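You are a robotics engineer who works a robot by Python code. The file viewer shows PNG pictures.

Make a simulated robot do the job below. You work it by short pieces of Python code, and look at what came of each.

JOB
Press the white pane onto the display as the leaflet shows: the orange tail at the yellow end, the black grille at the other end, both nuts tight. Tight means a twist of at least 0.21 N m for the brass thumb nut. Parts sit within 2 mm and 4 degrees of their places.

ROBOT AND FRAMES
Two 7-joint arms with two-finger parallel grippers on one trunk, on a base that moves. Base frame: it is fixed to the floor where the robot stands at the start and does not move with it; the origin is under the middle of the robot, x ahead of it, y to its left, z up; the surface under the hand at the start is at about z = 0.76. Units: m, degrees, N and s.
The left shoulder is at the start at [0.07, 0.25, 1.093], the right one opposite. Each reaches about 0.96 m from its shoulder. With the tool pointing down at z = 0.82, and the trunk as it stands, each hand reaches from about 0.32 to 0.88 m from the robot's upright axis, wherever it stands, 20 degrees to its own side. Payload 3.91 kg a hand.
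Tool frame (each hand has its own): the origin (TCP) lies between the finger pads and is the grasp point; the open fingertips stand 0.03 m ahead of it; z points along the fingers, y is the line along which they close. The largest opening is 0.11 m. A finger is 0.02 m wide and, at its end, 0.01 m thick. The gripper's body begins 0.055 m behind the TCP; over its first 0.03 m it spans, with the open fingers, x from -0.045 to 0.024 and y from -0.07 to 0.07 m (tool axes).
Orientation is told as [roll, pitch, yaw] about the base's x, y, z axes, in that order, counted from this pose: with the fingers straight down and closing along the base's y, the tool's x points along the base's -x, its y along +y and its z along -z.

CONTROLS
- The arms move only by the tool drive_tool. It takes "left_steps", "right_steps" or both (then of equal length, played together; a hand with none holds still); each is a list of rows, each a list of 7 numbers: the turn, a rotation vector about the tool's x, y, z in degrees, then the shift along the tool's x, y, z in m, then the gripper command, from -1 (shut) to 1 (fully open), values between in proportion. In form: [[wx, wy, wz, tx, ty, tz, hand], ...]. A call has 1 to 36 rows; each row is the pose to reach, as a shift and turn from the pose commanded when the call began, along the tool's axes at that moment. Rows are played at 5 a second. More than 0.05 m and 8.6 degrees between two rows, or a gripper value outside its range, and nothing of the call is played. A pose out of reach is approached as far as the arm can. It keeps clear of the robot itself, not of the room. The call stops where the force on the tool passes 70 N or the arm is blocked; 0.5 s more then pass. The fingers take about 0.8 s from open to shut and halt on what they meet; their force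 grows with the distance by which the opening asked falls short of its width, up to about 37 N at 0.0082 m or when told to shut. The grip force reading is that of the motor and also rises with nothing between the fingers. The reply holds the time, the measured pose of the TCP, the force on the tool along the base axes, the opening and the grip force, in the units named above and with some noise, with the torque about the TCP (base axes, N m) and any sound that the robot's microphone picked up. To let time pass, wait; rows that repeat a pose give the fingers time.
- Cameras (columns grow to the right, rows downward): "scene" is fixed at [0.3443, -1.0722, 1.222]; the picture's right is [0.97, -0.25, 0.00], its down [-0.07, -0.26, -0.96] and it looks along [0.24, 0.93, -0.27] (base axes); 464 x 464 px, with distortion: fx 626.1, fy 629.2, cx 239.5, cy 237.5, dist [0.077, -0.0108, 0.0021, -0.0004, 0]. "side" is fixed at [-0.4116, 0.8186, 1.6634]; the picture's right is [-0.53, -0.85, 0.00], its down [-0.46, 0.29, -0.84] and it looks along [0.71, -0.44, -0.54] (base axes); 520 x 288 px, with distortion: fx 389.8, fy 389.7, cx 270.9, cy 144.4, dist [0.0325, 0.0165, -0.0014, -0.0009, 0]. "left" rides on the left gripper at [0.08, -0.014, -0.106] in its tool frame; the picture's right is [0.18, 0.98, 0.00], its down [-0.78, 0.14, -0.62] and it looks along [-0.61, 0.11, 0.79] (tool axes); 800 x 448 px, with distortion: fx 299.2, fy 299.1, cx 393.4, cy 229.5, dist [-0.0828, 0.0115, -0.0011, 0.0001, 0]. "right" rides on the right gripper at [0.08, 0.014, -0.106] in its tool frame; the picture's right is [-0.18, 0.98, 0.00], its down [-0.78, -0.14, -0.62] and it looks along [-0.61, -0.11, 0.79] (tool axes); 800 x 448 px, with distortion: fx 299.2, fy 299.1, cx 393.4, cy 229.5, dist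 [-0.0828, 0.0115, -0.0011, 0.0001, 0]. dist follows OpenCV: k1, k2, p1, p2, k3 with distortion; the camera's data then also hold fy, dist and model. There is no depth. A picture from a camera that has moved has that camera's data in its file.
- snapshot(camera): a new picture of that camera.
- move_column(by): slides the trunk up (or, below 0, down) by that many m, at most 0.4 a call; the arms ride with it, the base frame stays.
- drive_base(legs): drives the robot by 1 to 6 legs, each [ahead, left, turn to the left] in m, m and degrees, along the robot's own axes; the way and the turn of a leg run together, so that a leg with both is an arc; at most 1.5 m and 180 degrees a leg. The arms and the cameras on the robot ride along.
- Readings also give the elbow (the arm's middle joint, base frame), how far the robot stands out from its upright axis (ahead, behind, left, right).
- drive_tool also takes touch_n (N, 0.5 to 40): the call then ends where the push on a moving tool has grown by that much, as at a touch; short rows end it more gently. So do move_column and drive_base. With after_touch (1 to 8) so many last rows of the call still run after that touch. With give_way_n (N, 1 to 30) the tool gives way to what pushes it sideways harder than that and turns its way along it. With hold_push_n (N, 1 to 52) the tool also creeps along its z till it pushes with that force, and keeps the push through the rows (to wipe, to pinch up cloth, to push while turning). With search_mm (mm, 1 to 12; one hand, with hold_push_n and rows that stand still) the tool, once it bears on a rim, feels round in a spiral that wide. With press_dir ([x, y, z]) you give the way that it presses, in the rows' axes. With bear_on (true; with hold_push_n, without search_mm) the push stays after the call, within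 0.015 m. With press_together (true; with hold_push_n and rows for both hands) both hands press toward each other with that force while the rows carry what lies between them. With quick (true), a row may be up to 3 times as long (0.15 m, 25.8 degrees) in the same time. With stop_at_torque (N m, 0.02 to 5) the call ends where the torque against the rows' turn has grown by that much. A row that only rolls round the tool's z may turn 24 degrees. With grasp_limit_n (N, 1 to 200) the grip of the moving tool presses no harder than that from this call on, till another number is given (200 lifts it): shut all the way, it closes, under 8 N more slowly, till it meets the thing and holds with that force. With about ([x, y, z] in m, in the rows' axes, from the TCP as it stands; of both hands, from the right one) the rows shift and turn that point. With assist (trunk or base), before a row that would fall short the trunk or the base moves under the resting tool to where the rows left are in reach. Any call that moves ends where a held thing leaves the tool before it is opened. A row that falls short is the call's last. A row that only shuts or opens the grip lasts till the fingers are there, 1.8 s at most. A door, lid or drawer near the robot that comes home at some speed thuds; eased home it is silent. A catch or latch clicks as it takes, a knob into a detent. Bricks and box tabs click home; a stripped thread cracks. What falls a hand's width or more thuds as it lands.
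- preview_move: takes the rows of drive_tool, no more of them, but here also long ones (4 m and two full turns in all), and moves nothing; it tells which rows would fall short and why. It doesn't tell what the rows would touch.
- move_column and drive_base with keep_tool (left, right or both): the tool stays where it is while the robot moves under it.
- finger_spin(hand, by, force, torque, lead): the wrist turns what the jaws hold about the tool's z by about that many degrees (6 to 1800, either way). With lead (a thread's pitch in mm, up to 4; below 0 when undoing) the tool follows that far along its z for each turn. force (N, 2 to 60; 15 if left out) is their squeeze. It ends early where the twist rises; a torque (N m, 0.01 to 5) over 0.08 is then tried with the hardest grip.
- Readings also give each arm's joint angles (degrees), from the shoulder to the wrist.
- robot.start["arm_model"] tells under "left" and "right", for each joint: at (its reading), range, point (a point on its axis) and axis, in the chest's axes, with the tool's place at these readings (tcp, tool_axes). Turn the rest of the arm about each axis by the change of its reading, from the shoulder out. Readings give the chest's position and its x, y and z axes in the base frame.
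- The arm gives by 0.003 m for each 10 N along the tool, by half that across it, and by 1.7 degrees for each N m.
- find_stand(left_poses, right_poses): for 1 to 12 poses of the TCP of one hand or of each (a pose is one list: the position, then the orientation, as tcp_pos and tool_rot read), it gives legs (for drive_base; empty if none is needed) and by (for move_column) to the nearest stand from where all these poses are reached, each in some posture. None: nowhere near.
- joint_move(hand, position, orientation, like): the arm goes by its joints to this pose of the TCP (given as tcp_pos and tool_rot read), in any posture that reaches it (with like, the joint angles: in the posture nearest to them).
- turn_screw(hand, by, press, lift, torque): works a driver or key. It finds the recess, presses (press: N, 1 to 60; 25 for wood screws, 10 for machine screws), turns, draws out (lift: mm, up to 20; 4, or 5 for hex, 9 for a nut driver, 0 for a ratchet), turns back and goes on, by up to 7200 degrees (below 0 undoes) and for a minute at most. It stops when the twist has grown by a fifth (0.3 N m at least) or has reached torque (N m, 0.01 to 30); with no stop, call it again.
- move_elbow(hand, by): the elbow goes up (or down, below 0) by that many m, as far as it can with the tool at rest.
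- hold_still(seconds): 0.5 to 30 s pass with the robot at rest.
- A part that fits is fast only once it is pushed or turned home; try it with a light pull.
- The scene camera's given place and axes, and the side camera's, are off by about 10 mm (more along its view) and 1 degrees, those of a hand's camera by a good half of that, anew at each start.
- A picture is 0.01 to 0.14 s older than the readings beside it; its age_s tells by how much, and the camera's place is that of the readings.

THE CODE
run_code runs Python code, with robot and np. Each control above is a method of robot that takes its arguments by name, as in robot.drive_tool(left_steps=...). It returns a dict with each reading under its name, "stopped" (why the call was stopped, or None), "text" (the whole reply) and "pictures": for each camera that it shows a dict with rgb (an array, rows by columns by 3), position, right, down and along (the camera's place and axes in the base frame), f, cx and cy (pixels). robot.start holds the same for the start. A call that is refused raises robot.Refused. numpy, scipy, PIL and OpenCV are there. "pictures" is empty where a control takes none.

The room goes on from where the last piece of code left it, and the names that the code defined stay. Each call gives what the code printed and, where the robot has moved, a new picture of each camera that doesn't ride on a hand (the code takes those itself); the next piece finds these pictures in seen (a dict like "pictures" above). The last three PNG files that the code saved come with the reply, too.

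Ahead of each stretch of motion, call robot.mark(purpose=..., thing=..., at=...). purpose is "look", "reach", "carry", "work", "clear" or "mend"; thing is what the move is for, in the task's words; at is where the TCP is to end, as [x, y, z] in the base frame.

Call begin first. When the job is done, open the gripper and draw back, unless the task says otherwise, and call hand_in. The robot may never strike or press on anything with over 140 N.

Request:
begin()

```text
The code runs in /workdir/runs/start0.
clock: 0.0
left_tcp_pos: [0.5172, 0.309, 1.0309]
left_tool_rot: [0.0, 0.2, 0.1]
left_force: [-0.2, -0.1, 0.3]
left_wrist_torque: [0.01, 0.0, -0.02]
left_opening: 0.1101
left_grip_force: 0.0
left_joint angles: [80.4, 55.9, -56.9, 112.0, 94.4, -115.2, 55.4]
left_elbow: [0.308, 0.5715, 1.064]
right_tcp_pos: [0.5543, -0.1088, 1.1259]
right_tool_rot: [0.0, 0.1, 0.0]
right_force: [-0.8, -0.8, 0.5]
right_wrist_torque: [0.01, 0.02, -0.02]
right_opening: 0.11
right_grip_force: 0.1
right_joint angles: [99.1, 27.8, -67.7, 95.4, -78.6, 115.2, -108.2]
right_elbow: [0.4291, -0.418, 1.1575]
trunk travel left (down, up): [-0.528, 0.412]
robot x, y, heading: [0.0007, -0.0025, 0.1]
stands out: [0.604, 0.29, 0.657, 0.5]
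chest position: [0.004, 0.0011, 1.0936]
chest axes: [[1.0, 0.0, -0.004], [0.0, 1.0, -0.0008], [0.004, 0.0008, 1.0]]
at 0 s; pictures: scene, side
```

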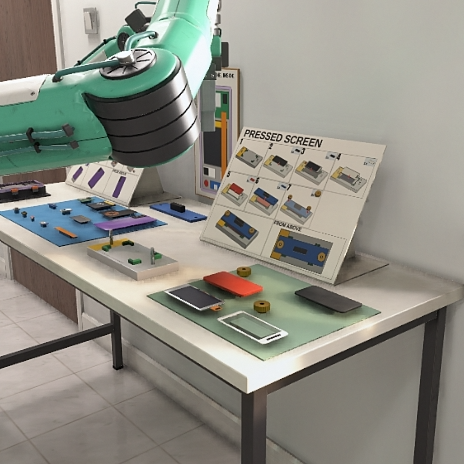

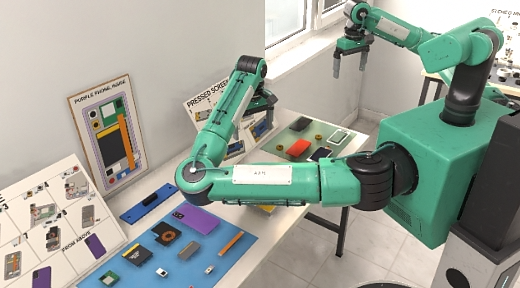

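```python
from PIL import Image
import cv2
print(robot.start.keys())
pics={}
for c in ['left','right','scene']:
    r=robot.snapshot(camera=c)
    p=r['pictures'][c]
    pics[c]=p
    print(c,{k:v for k,v in p.items() if k!='rgb'})
    im=Image.fromarray(p['rgb'])
    s=2 if c!='scene' else 3
    im.resize((im.width*s,im.height*s),Image.LANCZOS).save(c+'.png')
print(robot.start['arm_model'])
```

```text
dict_keys(['stopped', 'text', 'clock', 'left_tcp_pos', 'left_tool_rot', 'left_force', 'left_wrist_torque', 'left_opening', 'left_grip_force', 'left_joint angles', 'left_elbow', 'right_tcp_pos', 'right_tool_rot', 'right_force', 'right_wrist_torque', 'right_opening', 'right_grip_force', 'right_joint angles', 'right_elbow', 'trunk travel left (down, up)', 'robot x, y, heading', 'stands out', 'chest position', 'chest axes', 'pictures', 'arm_model'])
left {'position': array([0.4371, 0.2944, 1.1375]), 'right': array([-1.796e-01,  9.837e-01, -6.000e-04]), 'down': array([0.7753, 0.142 , 0.6154]), 'along': array([ 0.6054,  0.1101, -0.7882]), 'f': 299.2, 'cx': 393.4, 'cy': 229.5, 'fy': 299.1, 'dist': array([-0.0828,  0.0115, -0.0011,  0.0001,  0.    ]), 'model': 'radial', 'age_s': 0.082}
right {'position': array([ 0.4751, -0.0956,  1.2335]), 'right': array([ 1.774e-01,  9.842e-01, -9.000e-04]), 'down': array([ 0.7763, -0.1394,  0.6148]), 'along': array([ 0.6049, -0.1098, -0.7887]), 'f': 299.2, 'cx': 393.4, 'cy': 229.5, 'fy': 299.1, 'dist': array([-0.0828,  0.0115, -0.0011,  0.0001,  0.    ]), 'model': 'radial', 'age_s': 0.068}
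scene {'position': array([ 0.3443, -1.0722,  1.222 ]), 'right': array([ 0.9681, -0.2505,  0.    ]), 'down': array([-0.068 , -0.2628, -0.9625]), 'along': array([ 0.2411,  0.9318, -0.2714]), 'f': 626.1, 'cx': 239.5, 'cy': 237.5, 'fy': 629.2, 'dist': array([ 0.077 , -0.0108,  0.0021, -0.0004,  0.    ]), 'model': 'radial', 'age_s': 0.09}
{'left': {'at': [80.38, 55.92, -56.87, 111.96, 94.37, -115.2, 55.42], 'range': [[-66.0, 170.0], [-23.0, 147.0], [-147.0, 147.0], [2.0, 144.0], [-164.0, 164.0], [-115.0, 115.0], [-172.0, 172.0]], 'point': [[0.0656, 0.1736, 0.0007], [0.0656, 0.2492, 0.0008], [0.132, 0.3486, -0.0101], [0.3023, 0.5711, -0.027], [0.3788, 0.4947, 0.0252], [0.5072, 0.3072, 0.1331], [0.5076, 0.3072, 0.0781]], 'axis': [[0.0, -1.0, -0.0008], [0.1633, -0.0008, 0.9866], [-0.5529, -0.8283, 0.0909], [0.3098, -0.3056, -0.9003], [-0.5106, 0.7453, -0.4287], [-0.8233, -0.5675, -0.0061], [-0.0068, -0.0009, 1.0]], 'slides': [False, False, False, False, False, False, False], 'tcp': [0.5085, 0.3073, -0.0569], 'tool_axes': [[-1.0, 0.0, -0.0068], [0.0, 1.0, 0.0009], [0.0068, 0.0009, -1.0]]}, 'right': {'at': [99.11, 27.76, -67.75, 95.44, -78.62, 115.22, -108.2], 'range': [[-66.0, 170.0], [-23.0, 147.0], [-147.0, 147.0], [2.0, 144.0], [-164.0, 164.0], [-115.0, 115.0], [-172.0, 172.0]], 'point': [[0.0656, -0.1752, 0.0005], [0.0656, -0.2508, 0.0004], [0.1704, -0.3068, 0.0176], [0.4222, -0.4208, 0.0666], [0.4734, -0.3268, 0.121], [0.5437, -0.1107, 0.2289], [0.5441, -0.1107, 0.1739]], 'axis': [[0.0, -1.0, -0.0008], [0.1622, 0.0008, -0.9868], [0.8732, -0.4659, 0.1432], [-0.3242, -0.3358, 0.8844], [0.2796, 0.8591, 0.4287], [-0.9499, 0.3124, -0.0065], [0.007, 0.0007, -1.0]], 'slides': [False, False, False, False, False, False, False], 'tcp': [0.5451, -0.1106, 0.0389], 'tool_axes': [[-1.0, 0.0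, -0.007], [0.0, 1.0, 0.0007], [0.007, 0.0007, -1.0]]}}
at 0 s; pictures: left.png, right.png, scene.png
```

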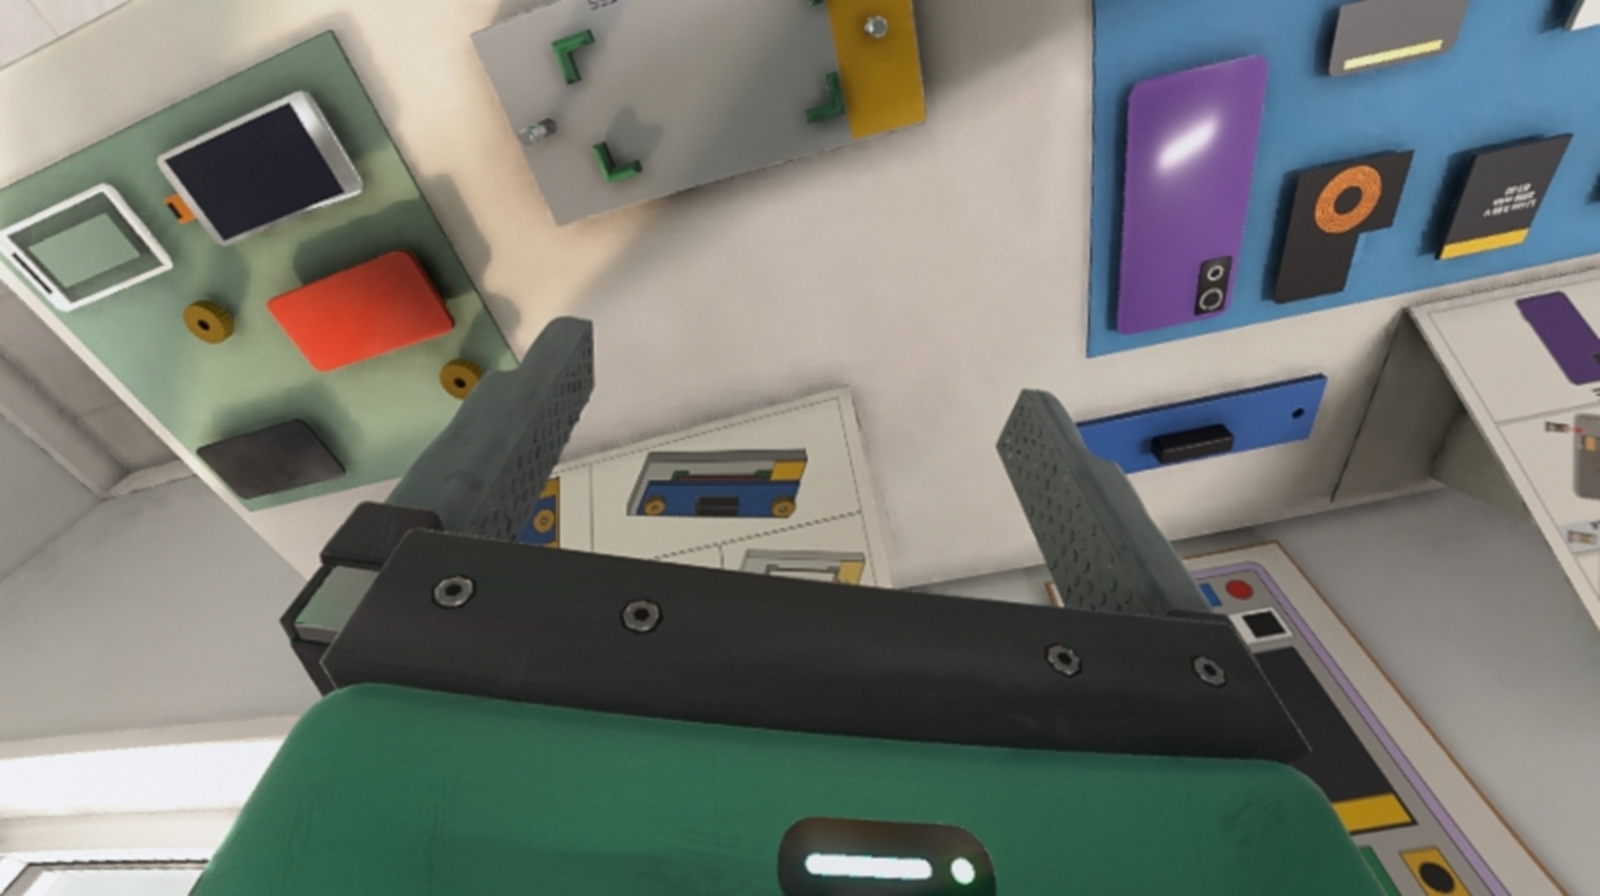

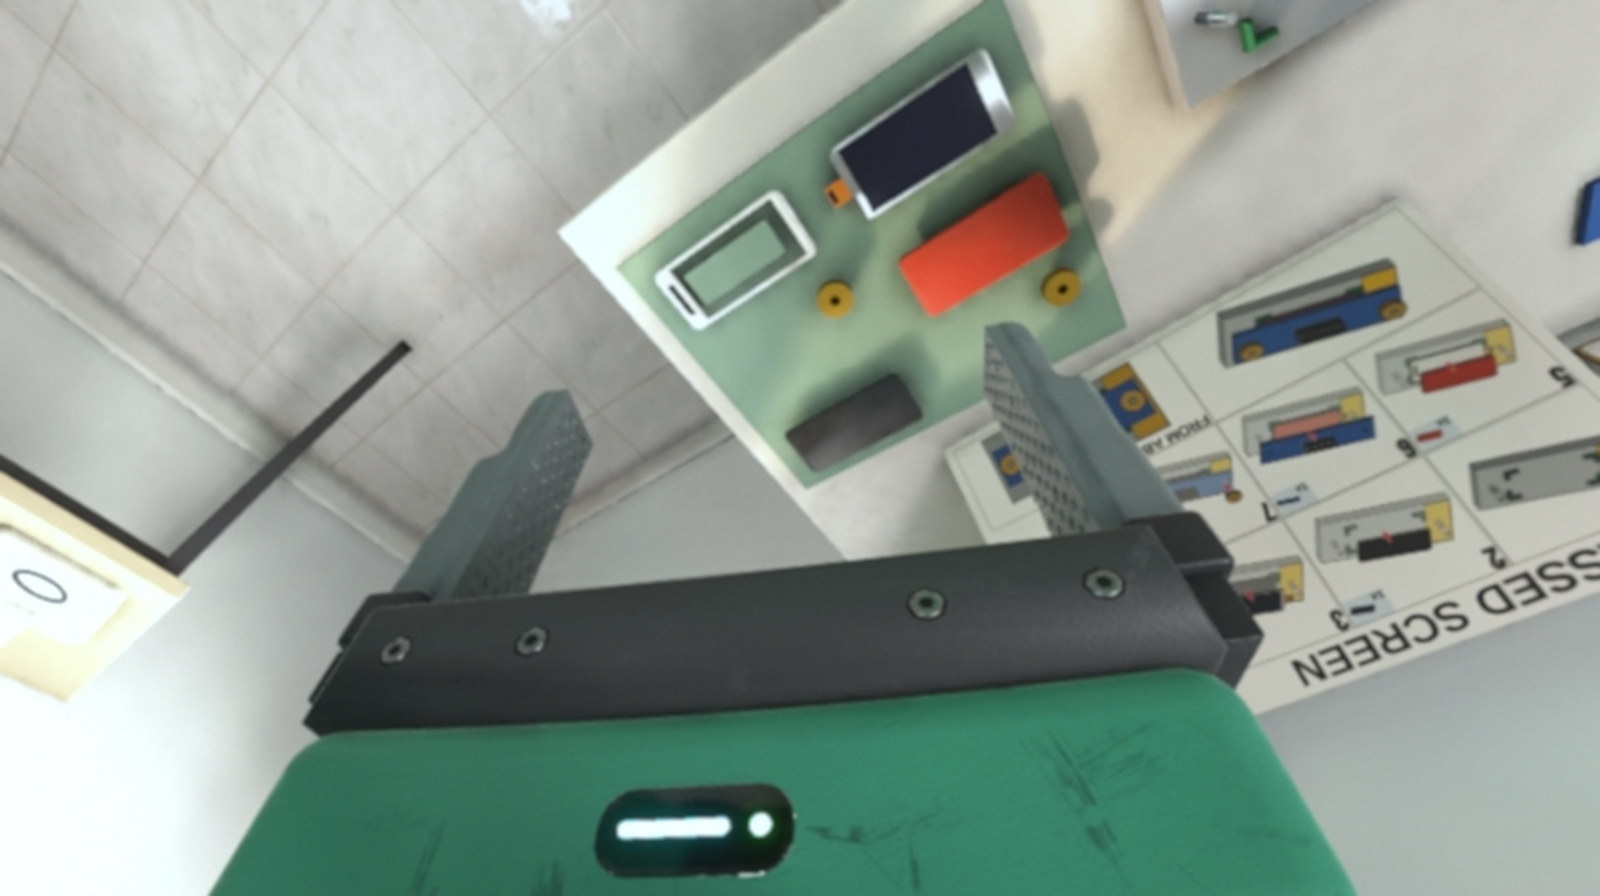

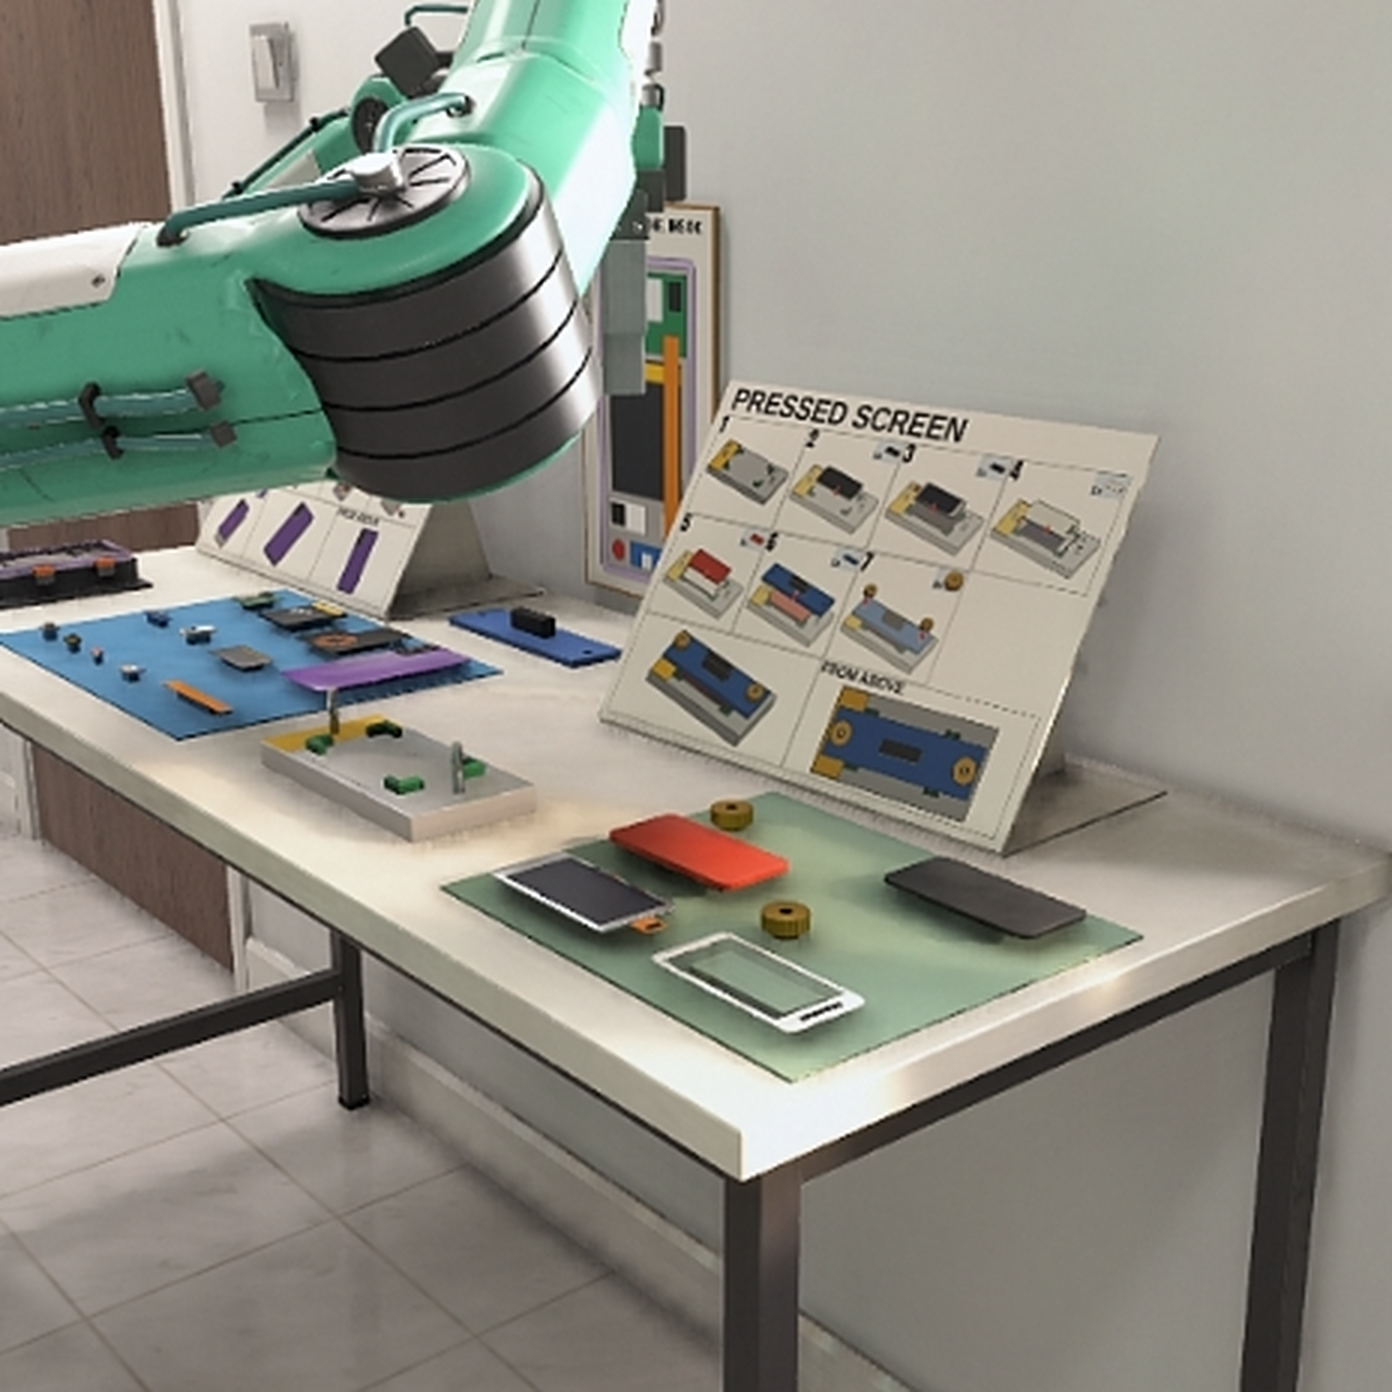

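```python
def snap(c,n=6):
    acc=[]
    for i in range(n):
        r=robot.snapshot(camera=c); p=r['pictures'][c]; acc.append(p['rgb'].astype(np.float32))
    p=dict(p); p['rgb']=np.clip(np.mean(acc,0)+.5,0,255).astype(np.uint8); p['r']={k:v for k,v in r.items() if k not in('pictures',)}
    return p
def crop(p,box,s,name,rot=0,grid=0):
    im=Image.fromarray(p['rgb']).crop(box)
    im=im.resize((int(im.width*s),int(im.height*s)),Image.BICUBIC)
    if rot: im=im.rotate(rot,expand=True)
    im.save(name)
P0={c:snap(c,10) for c in ['left','right','scene','side']}
print(P0['left']['r'])
crop(P0['scene'],(195,120,395,290),7,'a.png')
crop(P0['right'],(460,90,800,370),4,'b.png',180)
crop(P0['side'],(170,70,380,220),6,'c.png')
```

```text
{'stopped': None, 'text': 'taken', 'taken': ''}
at 0 s; pictures: a.png, b.png, c.png
```

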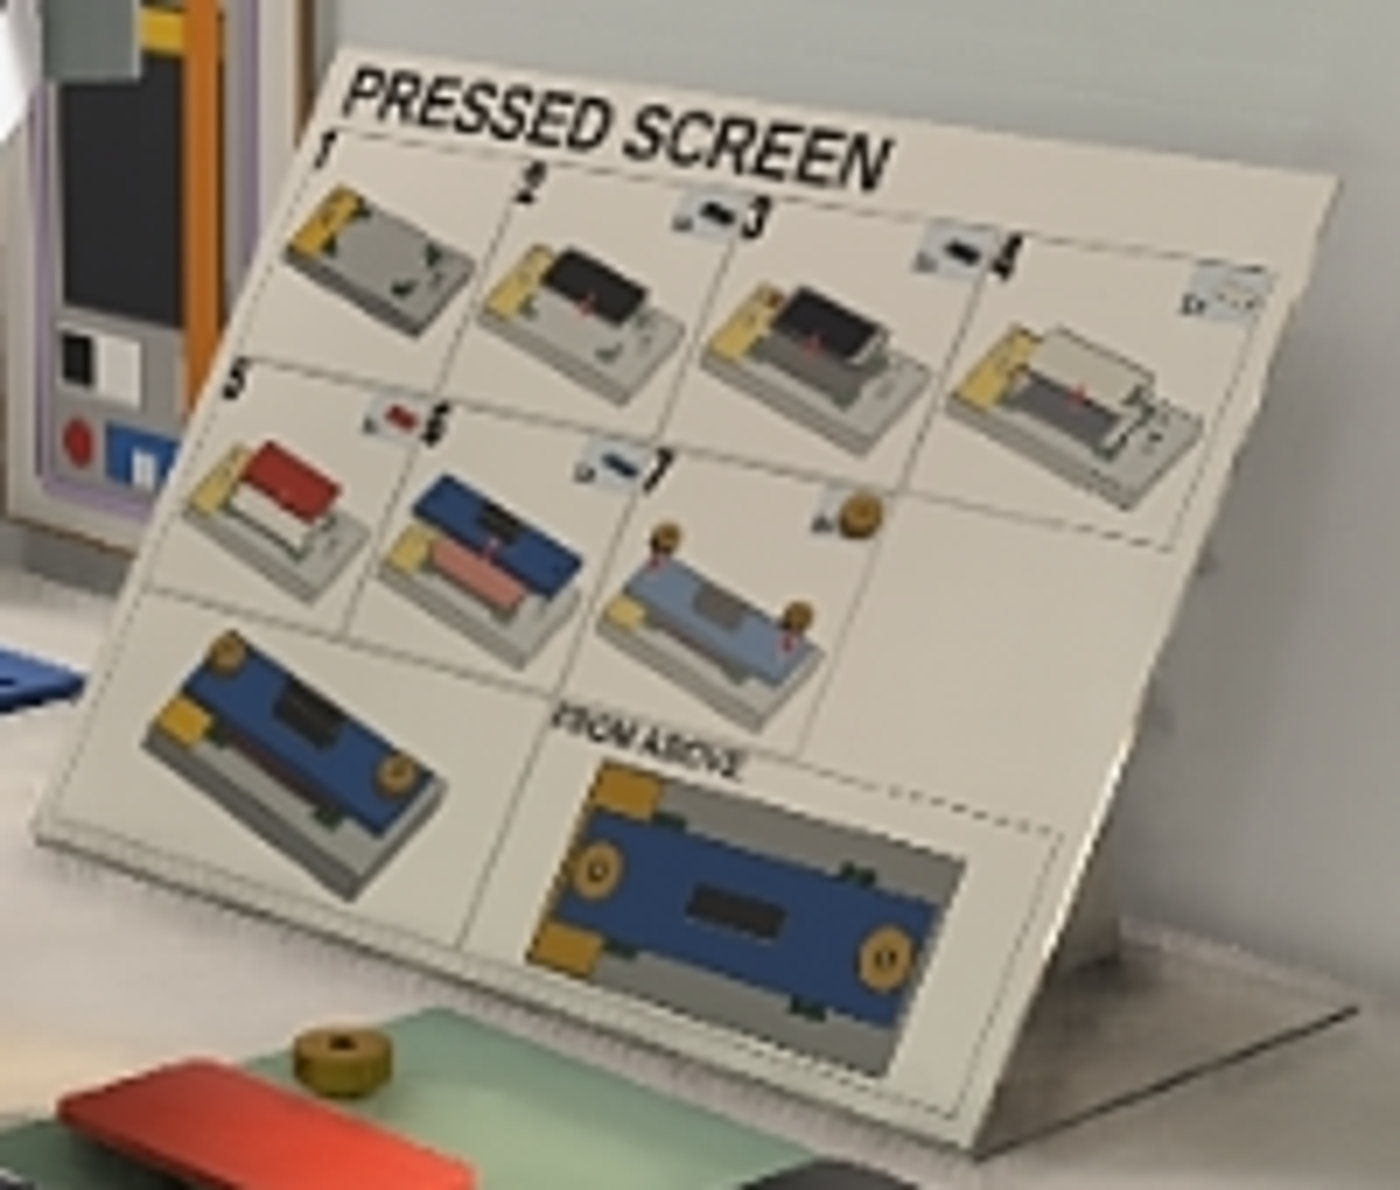

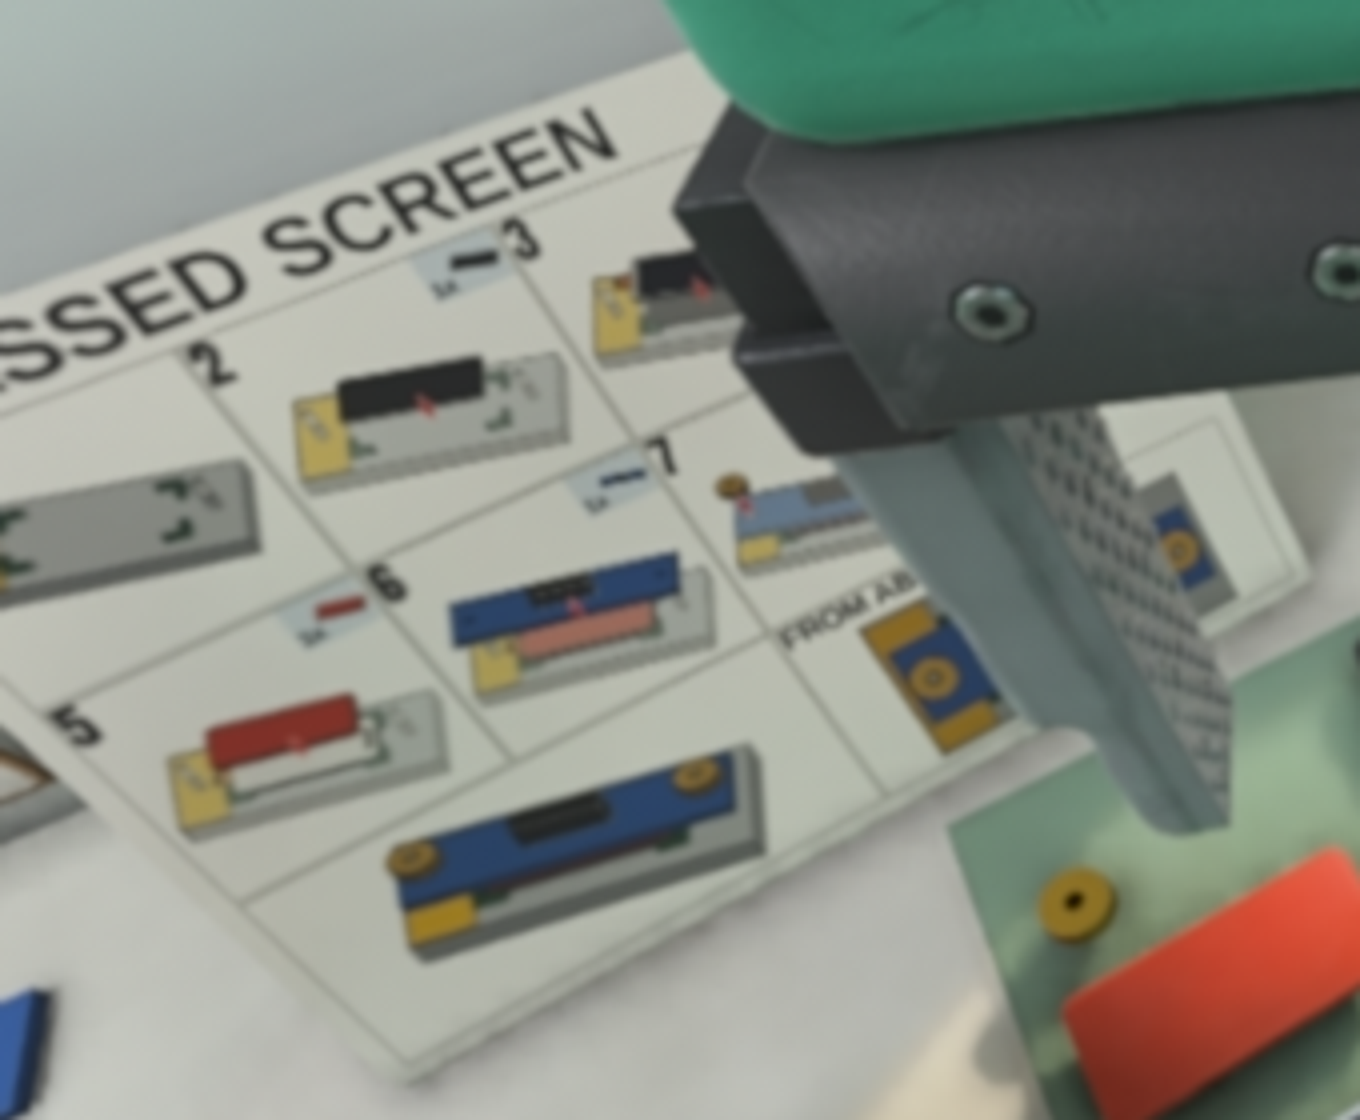

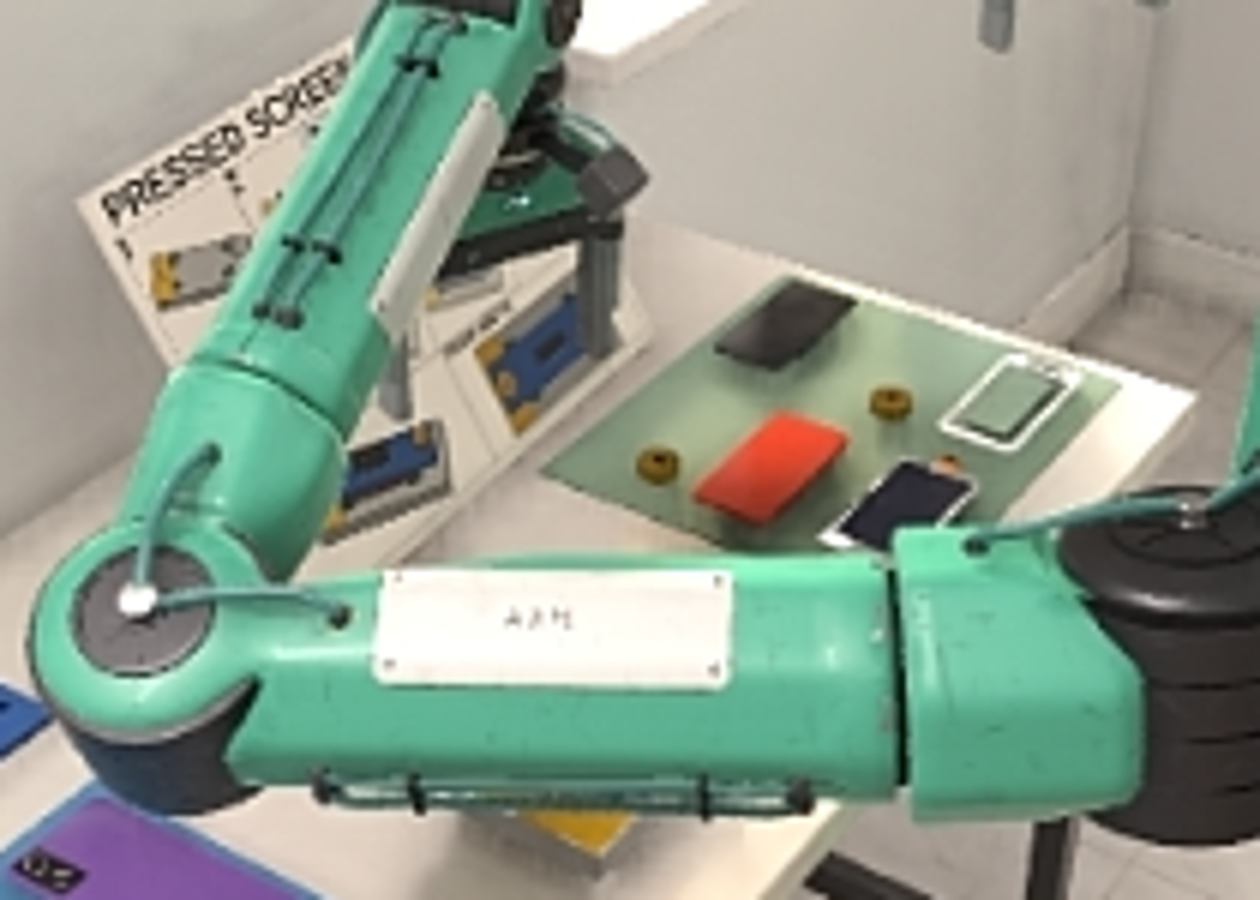

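```python
from PIL import ImageDraw
from scipy.spatial.transform import Rotation as Rot
from scipy.optimize import least_squares
def K(p): return np.array([[p['f'],0,p['cx']],[0,p['fy'],p['cy']],[0,0,1.]])
def Rc(p):
    R=np.array([p['right'],p['down'],p['along']]).T
    u,_,v=np.linalg.svd(R); return u@v
def proj(p,X):
    X=np.atleast_2d(np.array(X,float)); Y=(X-p['position'])@Rc(p)
    x=Y[:,0]/Y[:,2]; y=Y[:,1]/Y[:,2]; k1,k2,p1,p2,k3=p['dist']
    r2=x*x+y*y; d=1+k1*r2+k2*r2*r2+k3*r2**3
    xd=x*d+2*p1*x*y+p2*(r2+2*x*x); yd=y*d+p1*(r2+2*y*y)+2*p2*x*y
    return np.c_[xd*p['f']+p['cx'],yd*p['fy']+p['cy']]
def ray(p,uv):
    uv=np.atleast_2d(np.array(uv,float))
    n=cv2.undistortPointsIter(uv.reshape(-1,1,2),K(p),np.array(p['dist'],float),None,None,(3,50,1e-9)).reshape(-1,2)
    d=np.c_[n,np.ones(len(n))]@Rc(p).T
    return d/np.linalg.norm(d,axis=1)[:,None]
def onz(p,uv,z):
    d=ray(p,uv); t=(z-p['position'][2])/d[:,2]
    return p['position']+d*t[:,None]
def tri(obs):
    A=np.zeros((3,3));b=np.zeros(3)
    for p,uv in obs:
        d=ray(p,uv)[0]; M=np.eye(3)-np.outer(d,d); A+=M;b+=M@p['position']
    X=np.linalg.solve(A,b)
    return X,[np.round(proj(p,X)[0]-uv,1) for p,uv in obs]
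def gcrop(p,box,s,name,step=10,pts=None):
    # pixel centre coords: pixel (i) centre is at i
    im=Image.fromarray(p['rgb']).crop(box)
    im=im.resize((int(im.width*s),int(im.height*s)),Image.BICUBIC)
    d=ImageDraw.Draw(im)
    for u in range((box[0]//step+1)*step,box[2],step):
        x=(u-box[0]+.5)*s; d.line([x,0,x,8],fill=(255,0,255)); d.text((x-8,9),str(u),fill=(255,0,255))
        for v in range((box[1]//step+1)*step,box[3],step):
            y=(v-box[1]+.5)*s; d.ellipse([x-1,y-1,x+1,y+1],fill=(255,0,255))
    for v in range((box[1]//step+1)*step,box[3],step):
        y=(v-box[1]+.5)*s; d.line([0,y,8,y],fill=(255,0,255)); d.text((10,y-5),str(v),fill=(255,0,255))
    if pts is not None:
        for u,v in pts:
            x=(u-box[0]+.5)*s;y=(v-box[1]+.5)*s
            d.ellipse([x-1.5,y-1.5,x+1.5,y+1.5],fill=(0,255,255))
    im.save(name)
def ortho(p,z,xr,yr,res=0.0005,name=None,step=0.02):
    # picture: up = +x, left = +y
    xs=np.arange(xr[1],xr[0],-res); ys=np.arange(yr[1],yr[0],-res)
    Y,X=np.meshgrid(ys,xs)
    uv=proj(p,np.c_[X.ravel(),Y.ravel(),np.full(X.size,z)]).astype(np.float32)
    o=cv2.remap(p['rgb'],uv[:,0].reshape(X.shape),uv[:,1].reshape(X.shape),cv2.INTER_CUBIC)
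    if name:
        im=Image.fromarray(o); d=ImageDraw.Draw(im)
        for x in np.arange(np.ceil(xr[0]/step)*step,xr[1],step):
            r=(xr[1]-x)/res; d.text((0,r-5),'%.3f'%x,fill=(255,0,255))
            for y in np.arange(np.ceil(yr[0]/step)*step,yr[1],step):
                c=(yr[1]-y)/res; d.ellipse([c-1,r-1,c+1,r+1],fill=(255,0,255))
        for y in np.arange(np.ceil(yr[0]/step)*step,yr[1],step):
            d.text(((yr[1]-y)/res-12,0),'%.3f'%y,fill=(255,0,255))
        im.save(name)
    return o
gcrop(P0['scene'],(140,255,390,365),6,'a.png')
gcrop(P0['right'],(300,0,660,250),4,'b.png',20)
gcrop(P0['left'],(0,0,480,260),3.3,'c.png',20)
```

```text
at 0 s; pictures: a.png, b.png, c.png
```

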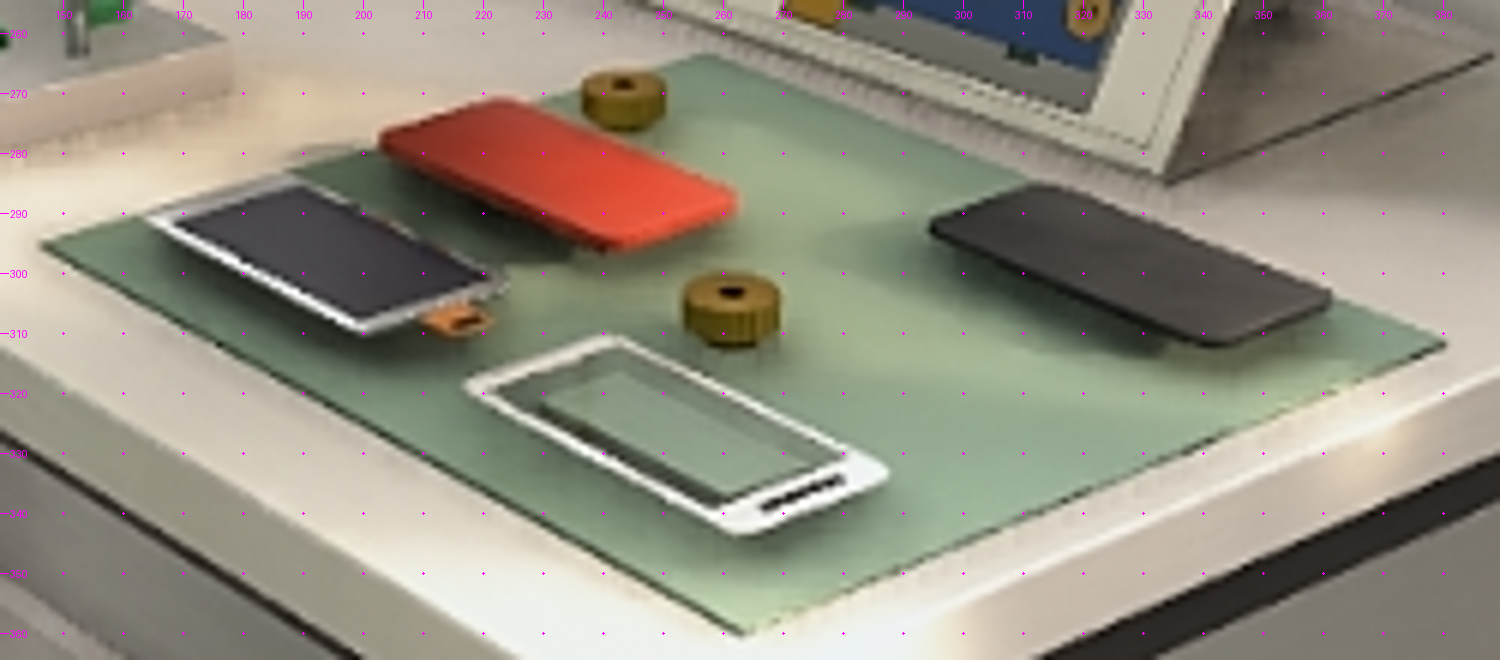

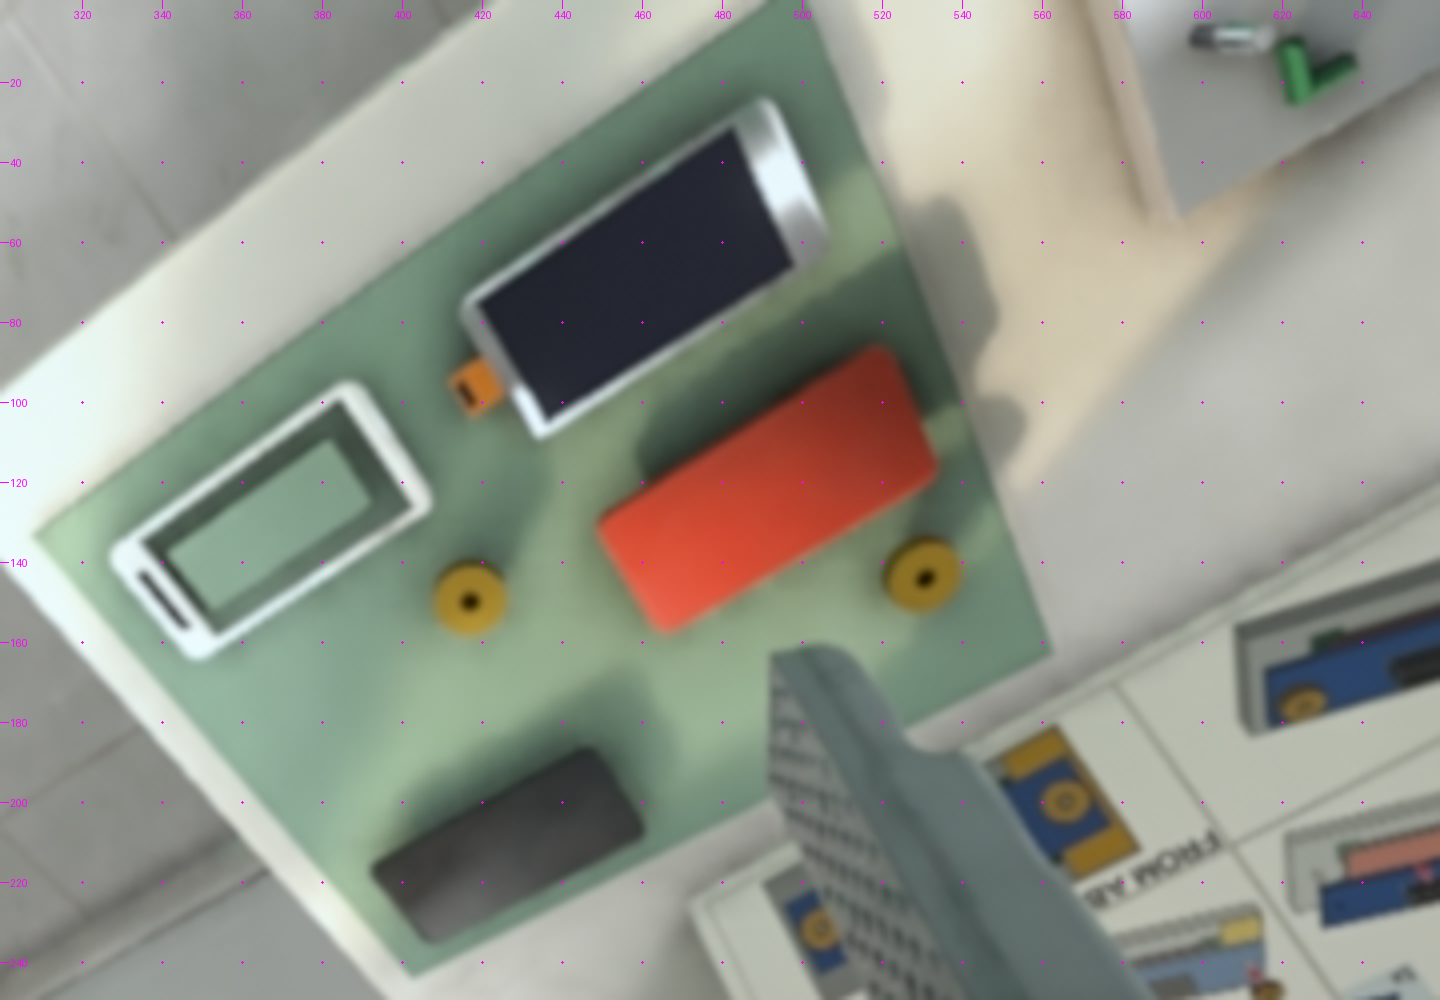

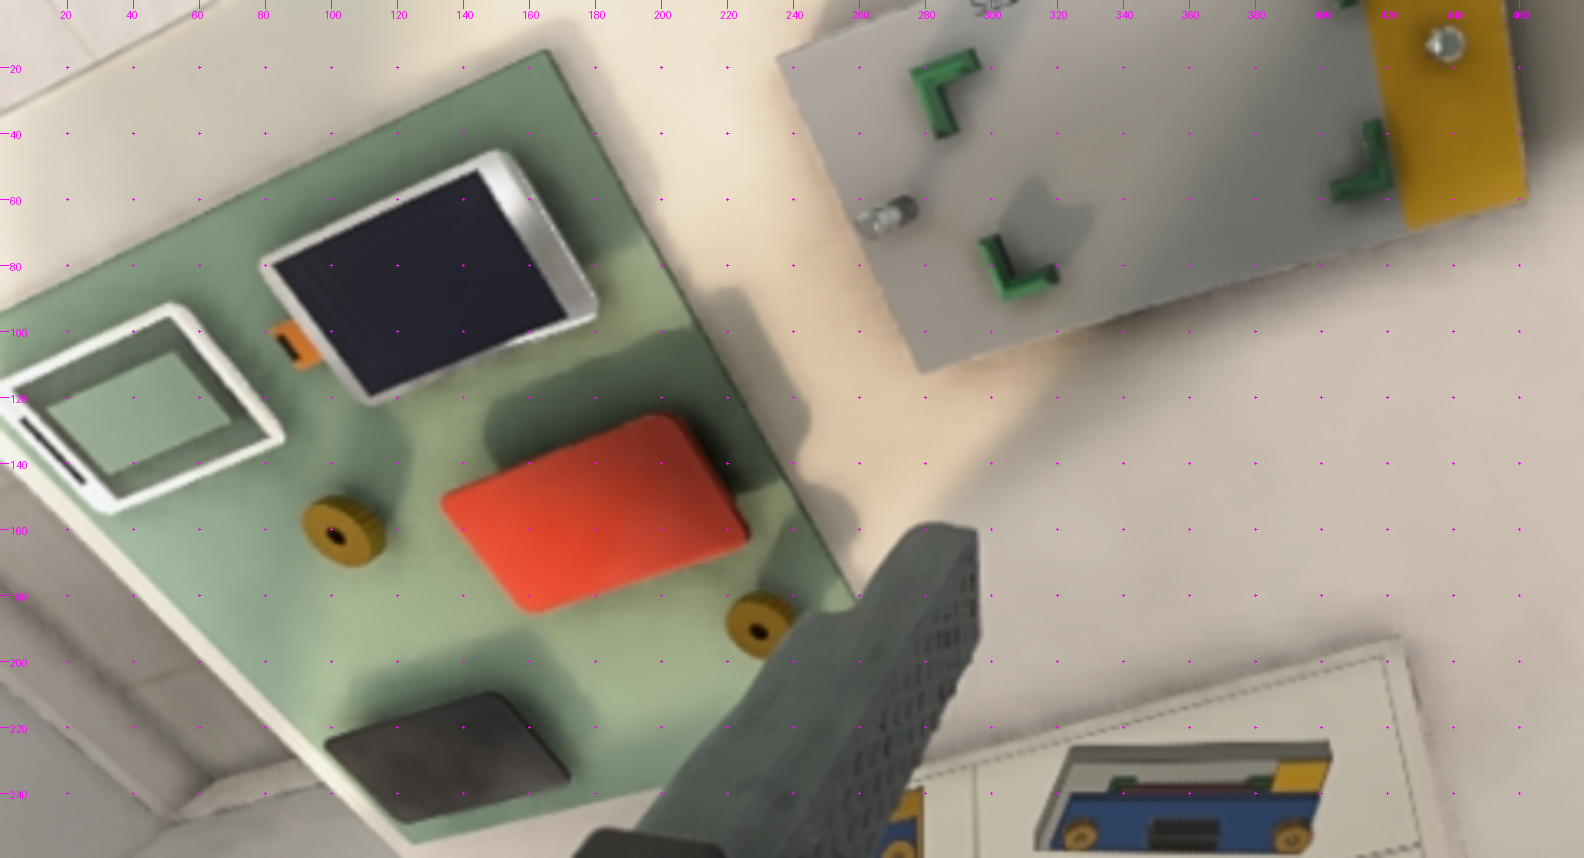

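```python
def cv(box,s): return lambda x,y:(x/s+box[0]-.5,y/s+box[1]-.5)
S=cv((140,255),6);Rr=cv((300,0),4);L=cv((0,0),3.3)
OB={
'A':{'scene':S(41,245),'left':L(548,49)},
'B':{'scene':S(745,635),'right':Rr(33,536)},
'C':{'scene':S(1447,343),'right':Rr(412,977),'left':L(413,844)},
'D':{'scene':S(703,53),'right':Rr(1053,652)},
'n1':{'scene':S(732,292),'right':Rr(470,601),'left':L(336,536)},
'n2':{'scene':S(623,83),'right':Rr(925,578),'left':L(759,631)},
'd1':{'scene':S(172,220),'right':Rr(733,126),'left':L(477,169)},
'd2':{'scene':S(291,186),'right':Rr(795,265),'left':L(567,316)},
'd3':{'scene':S(492,277),'right':Rr(547,423),'left':L(371,398)},
'd4':{'scene':S(363,318),'right':Rr(476,303),'left':L(271,265)},
'g1':{'scene':S(762,508),'right':Rr(141,572),'left':L(21,418)},
'g2':{'scene':S(844,479),'right':Rr(188,628),'left':L(85,484)},
'j':{'scene':S(231,42),'right':Rr(1178,213),'left':L(921,373)},
}
for k,o in OB.items():
    X,e=tri([(P0[c],uv) for c,uv in o.items()]); print(k,X.round(4),e)
gcrop(P0['scene'],(75,190,215,290),10,'a.png')
gcrop(P0['left'],(490,150,720,270),6,'b.png',10)
gcrop(P0['side'],(105,170,295,240),7,'c.png',10)
```

```text
A [0.4657 0.0702 0.7886] [array([ 5.8, -1.2]), array([ -0.9, -12.8])]
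B [ 0.6017 -0.2505  0.7915] [array([ 4.7, -1.8]), array([-0.7, -5.2])]
C [ 0.8556 -0.1282  0.7837] [array([3.9, 4.3]), array([ 9.1, -2.4]), array([-11.3,   0.6])]
D [0.6998 0.1242 0.8191] [array([ 4.1, -2.2]), array([ 0.2, -6.5])]
n1 [ 0.6554 -0.0755  0.7997] [array([6.9, 3.9]), array([10.9, -5.9]), array([-14.7,  -2.2])]
n2 [0.6704 0.1004 0.8038] [array([6.9, 4.6]), array([14.7, -7.9]), array([-12.3,  -0.7])]
d1 [0.5086 0.027  0.7964] [array([9.5, 5. ]), array([ 13.5, -11.9]), array([-15.3,  -6.4])]
d2 [0.5516 0.0478 0.7974] [array([10.1,  4.3]), array([ 14.1, -11.8]), array([-14.2,  -5.7])]
d3 [ 0.5935 -0.0398  0.7965] [array([8.4, 4. ]), array([11.8, -8. ]), array([-15.4,  -4.3])]
d4 [ 0.5497 -0.0608  0.7958] [array([8.6, 4.3]), array([11. , -8.9]), array([-16.6,  -5. ])]
g1 [ 0.6255 -0.2002  0.7925] [array([6.9, 2.9]), array([ 8.8, -5. ]), array([-17.2,  -3.7])]
g2 [ 0.6517 -0.1883  0.7925] [array([6.5, 2.9]), array([ 8.9, -4.5]), array([-15.5,  -3. ])]
j [0.5516 0.1748 0.8046] [array([8.7, 4.5]), array([ 17.9, -12.3]), array([-11.2,  -4.6])]
at 0 s; pictures: a.png, b.png, c.png
```

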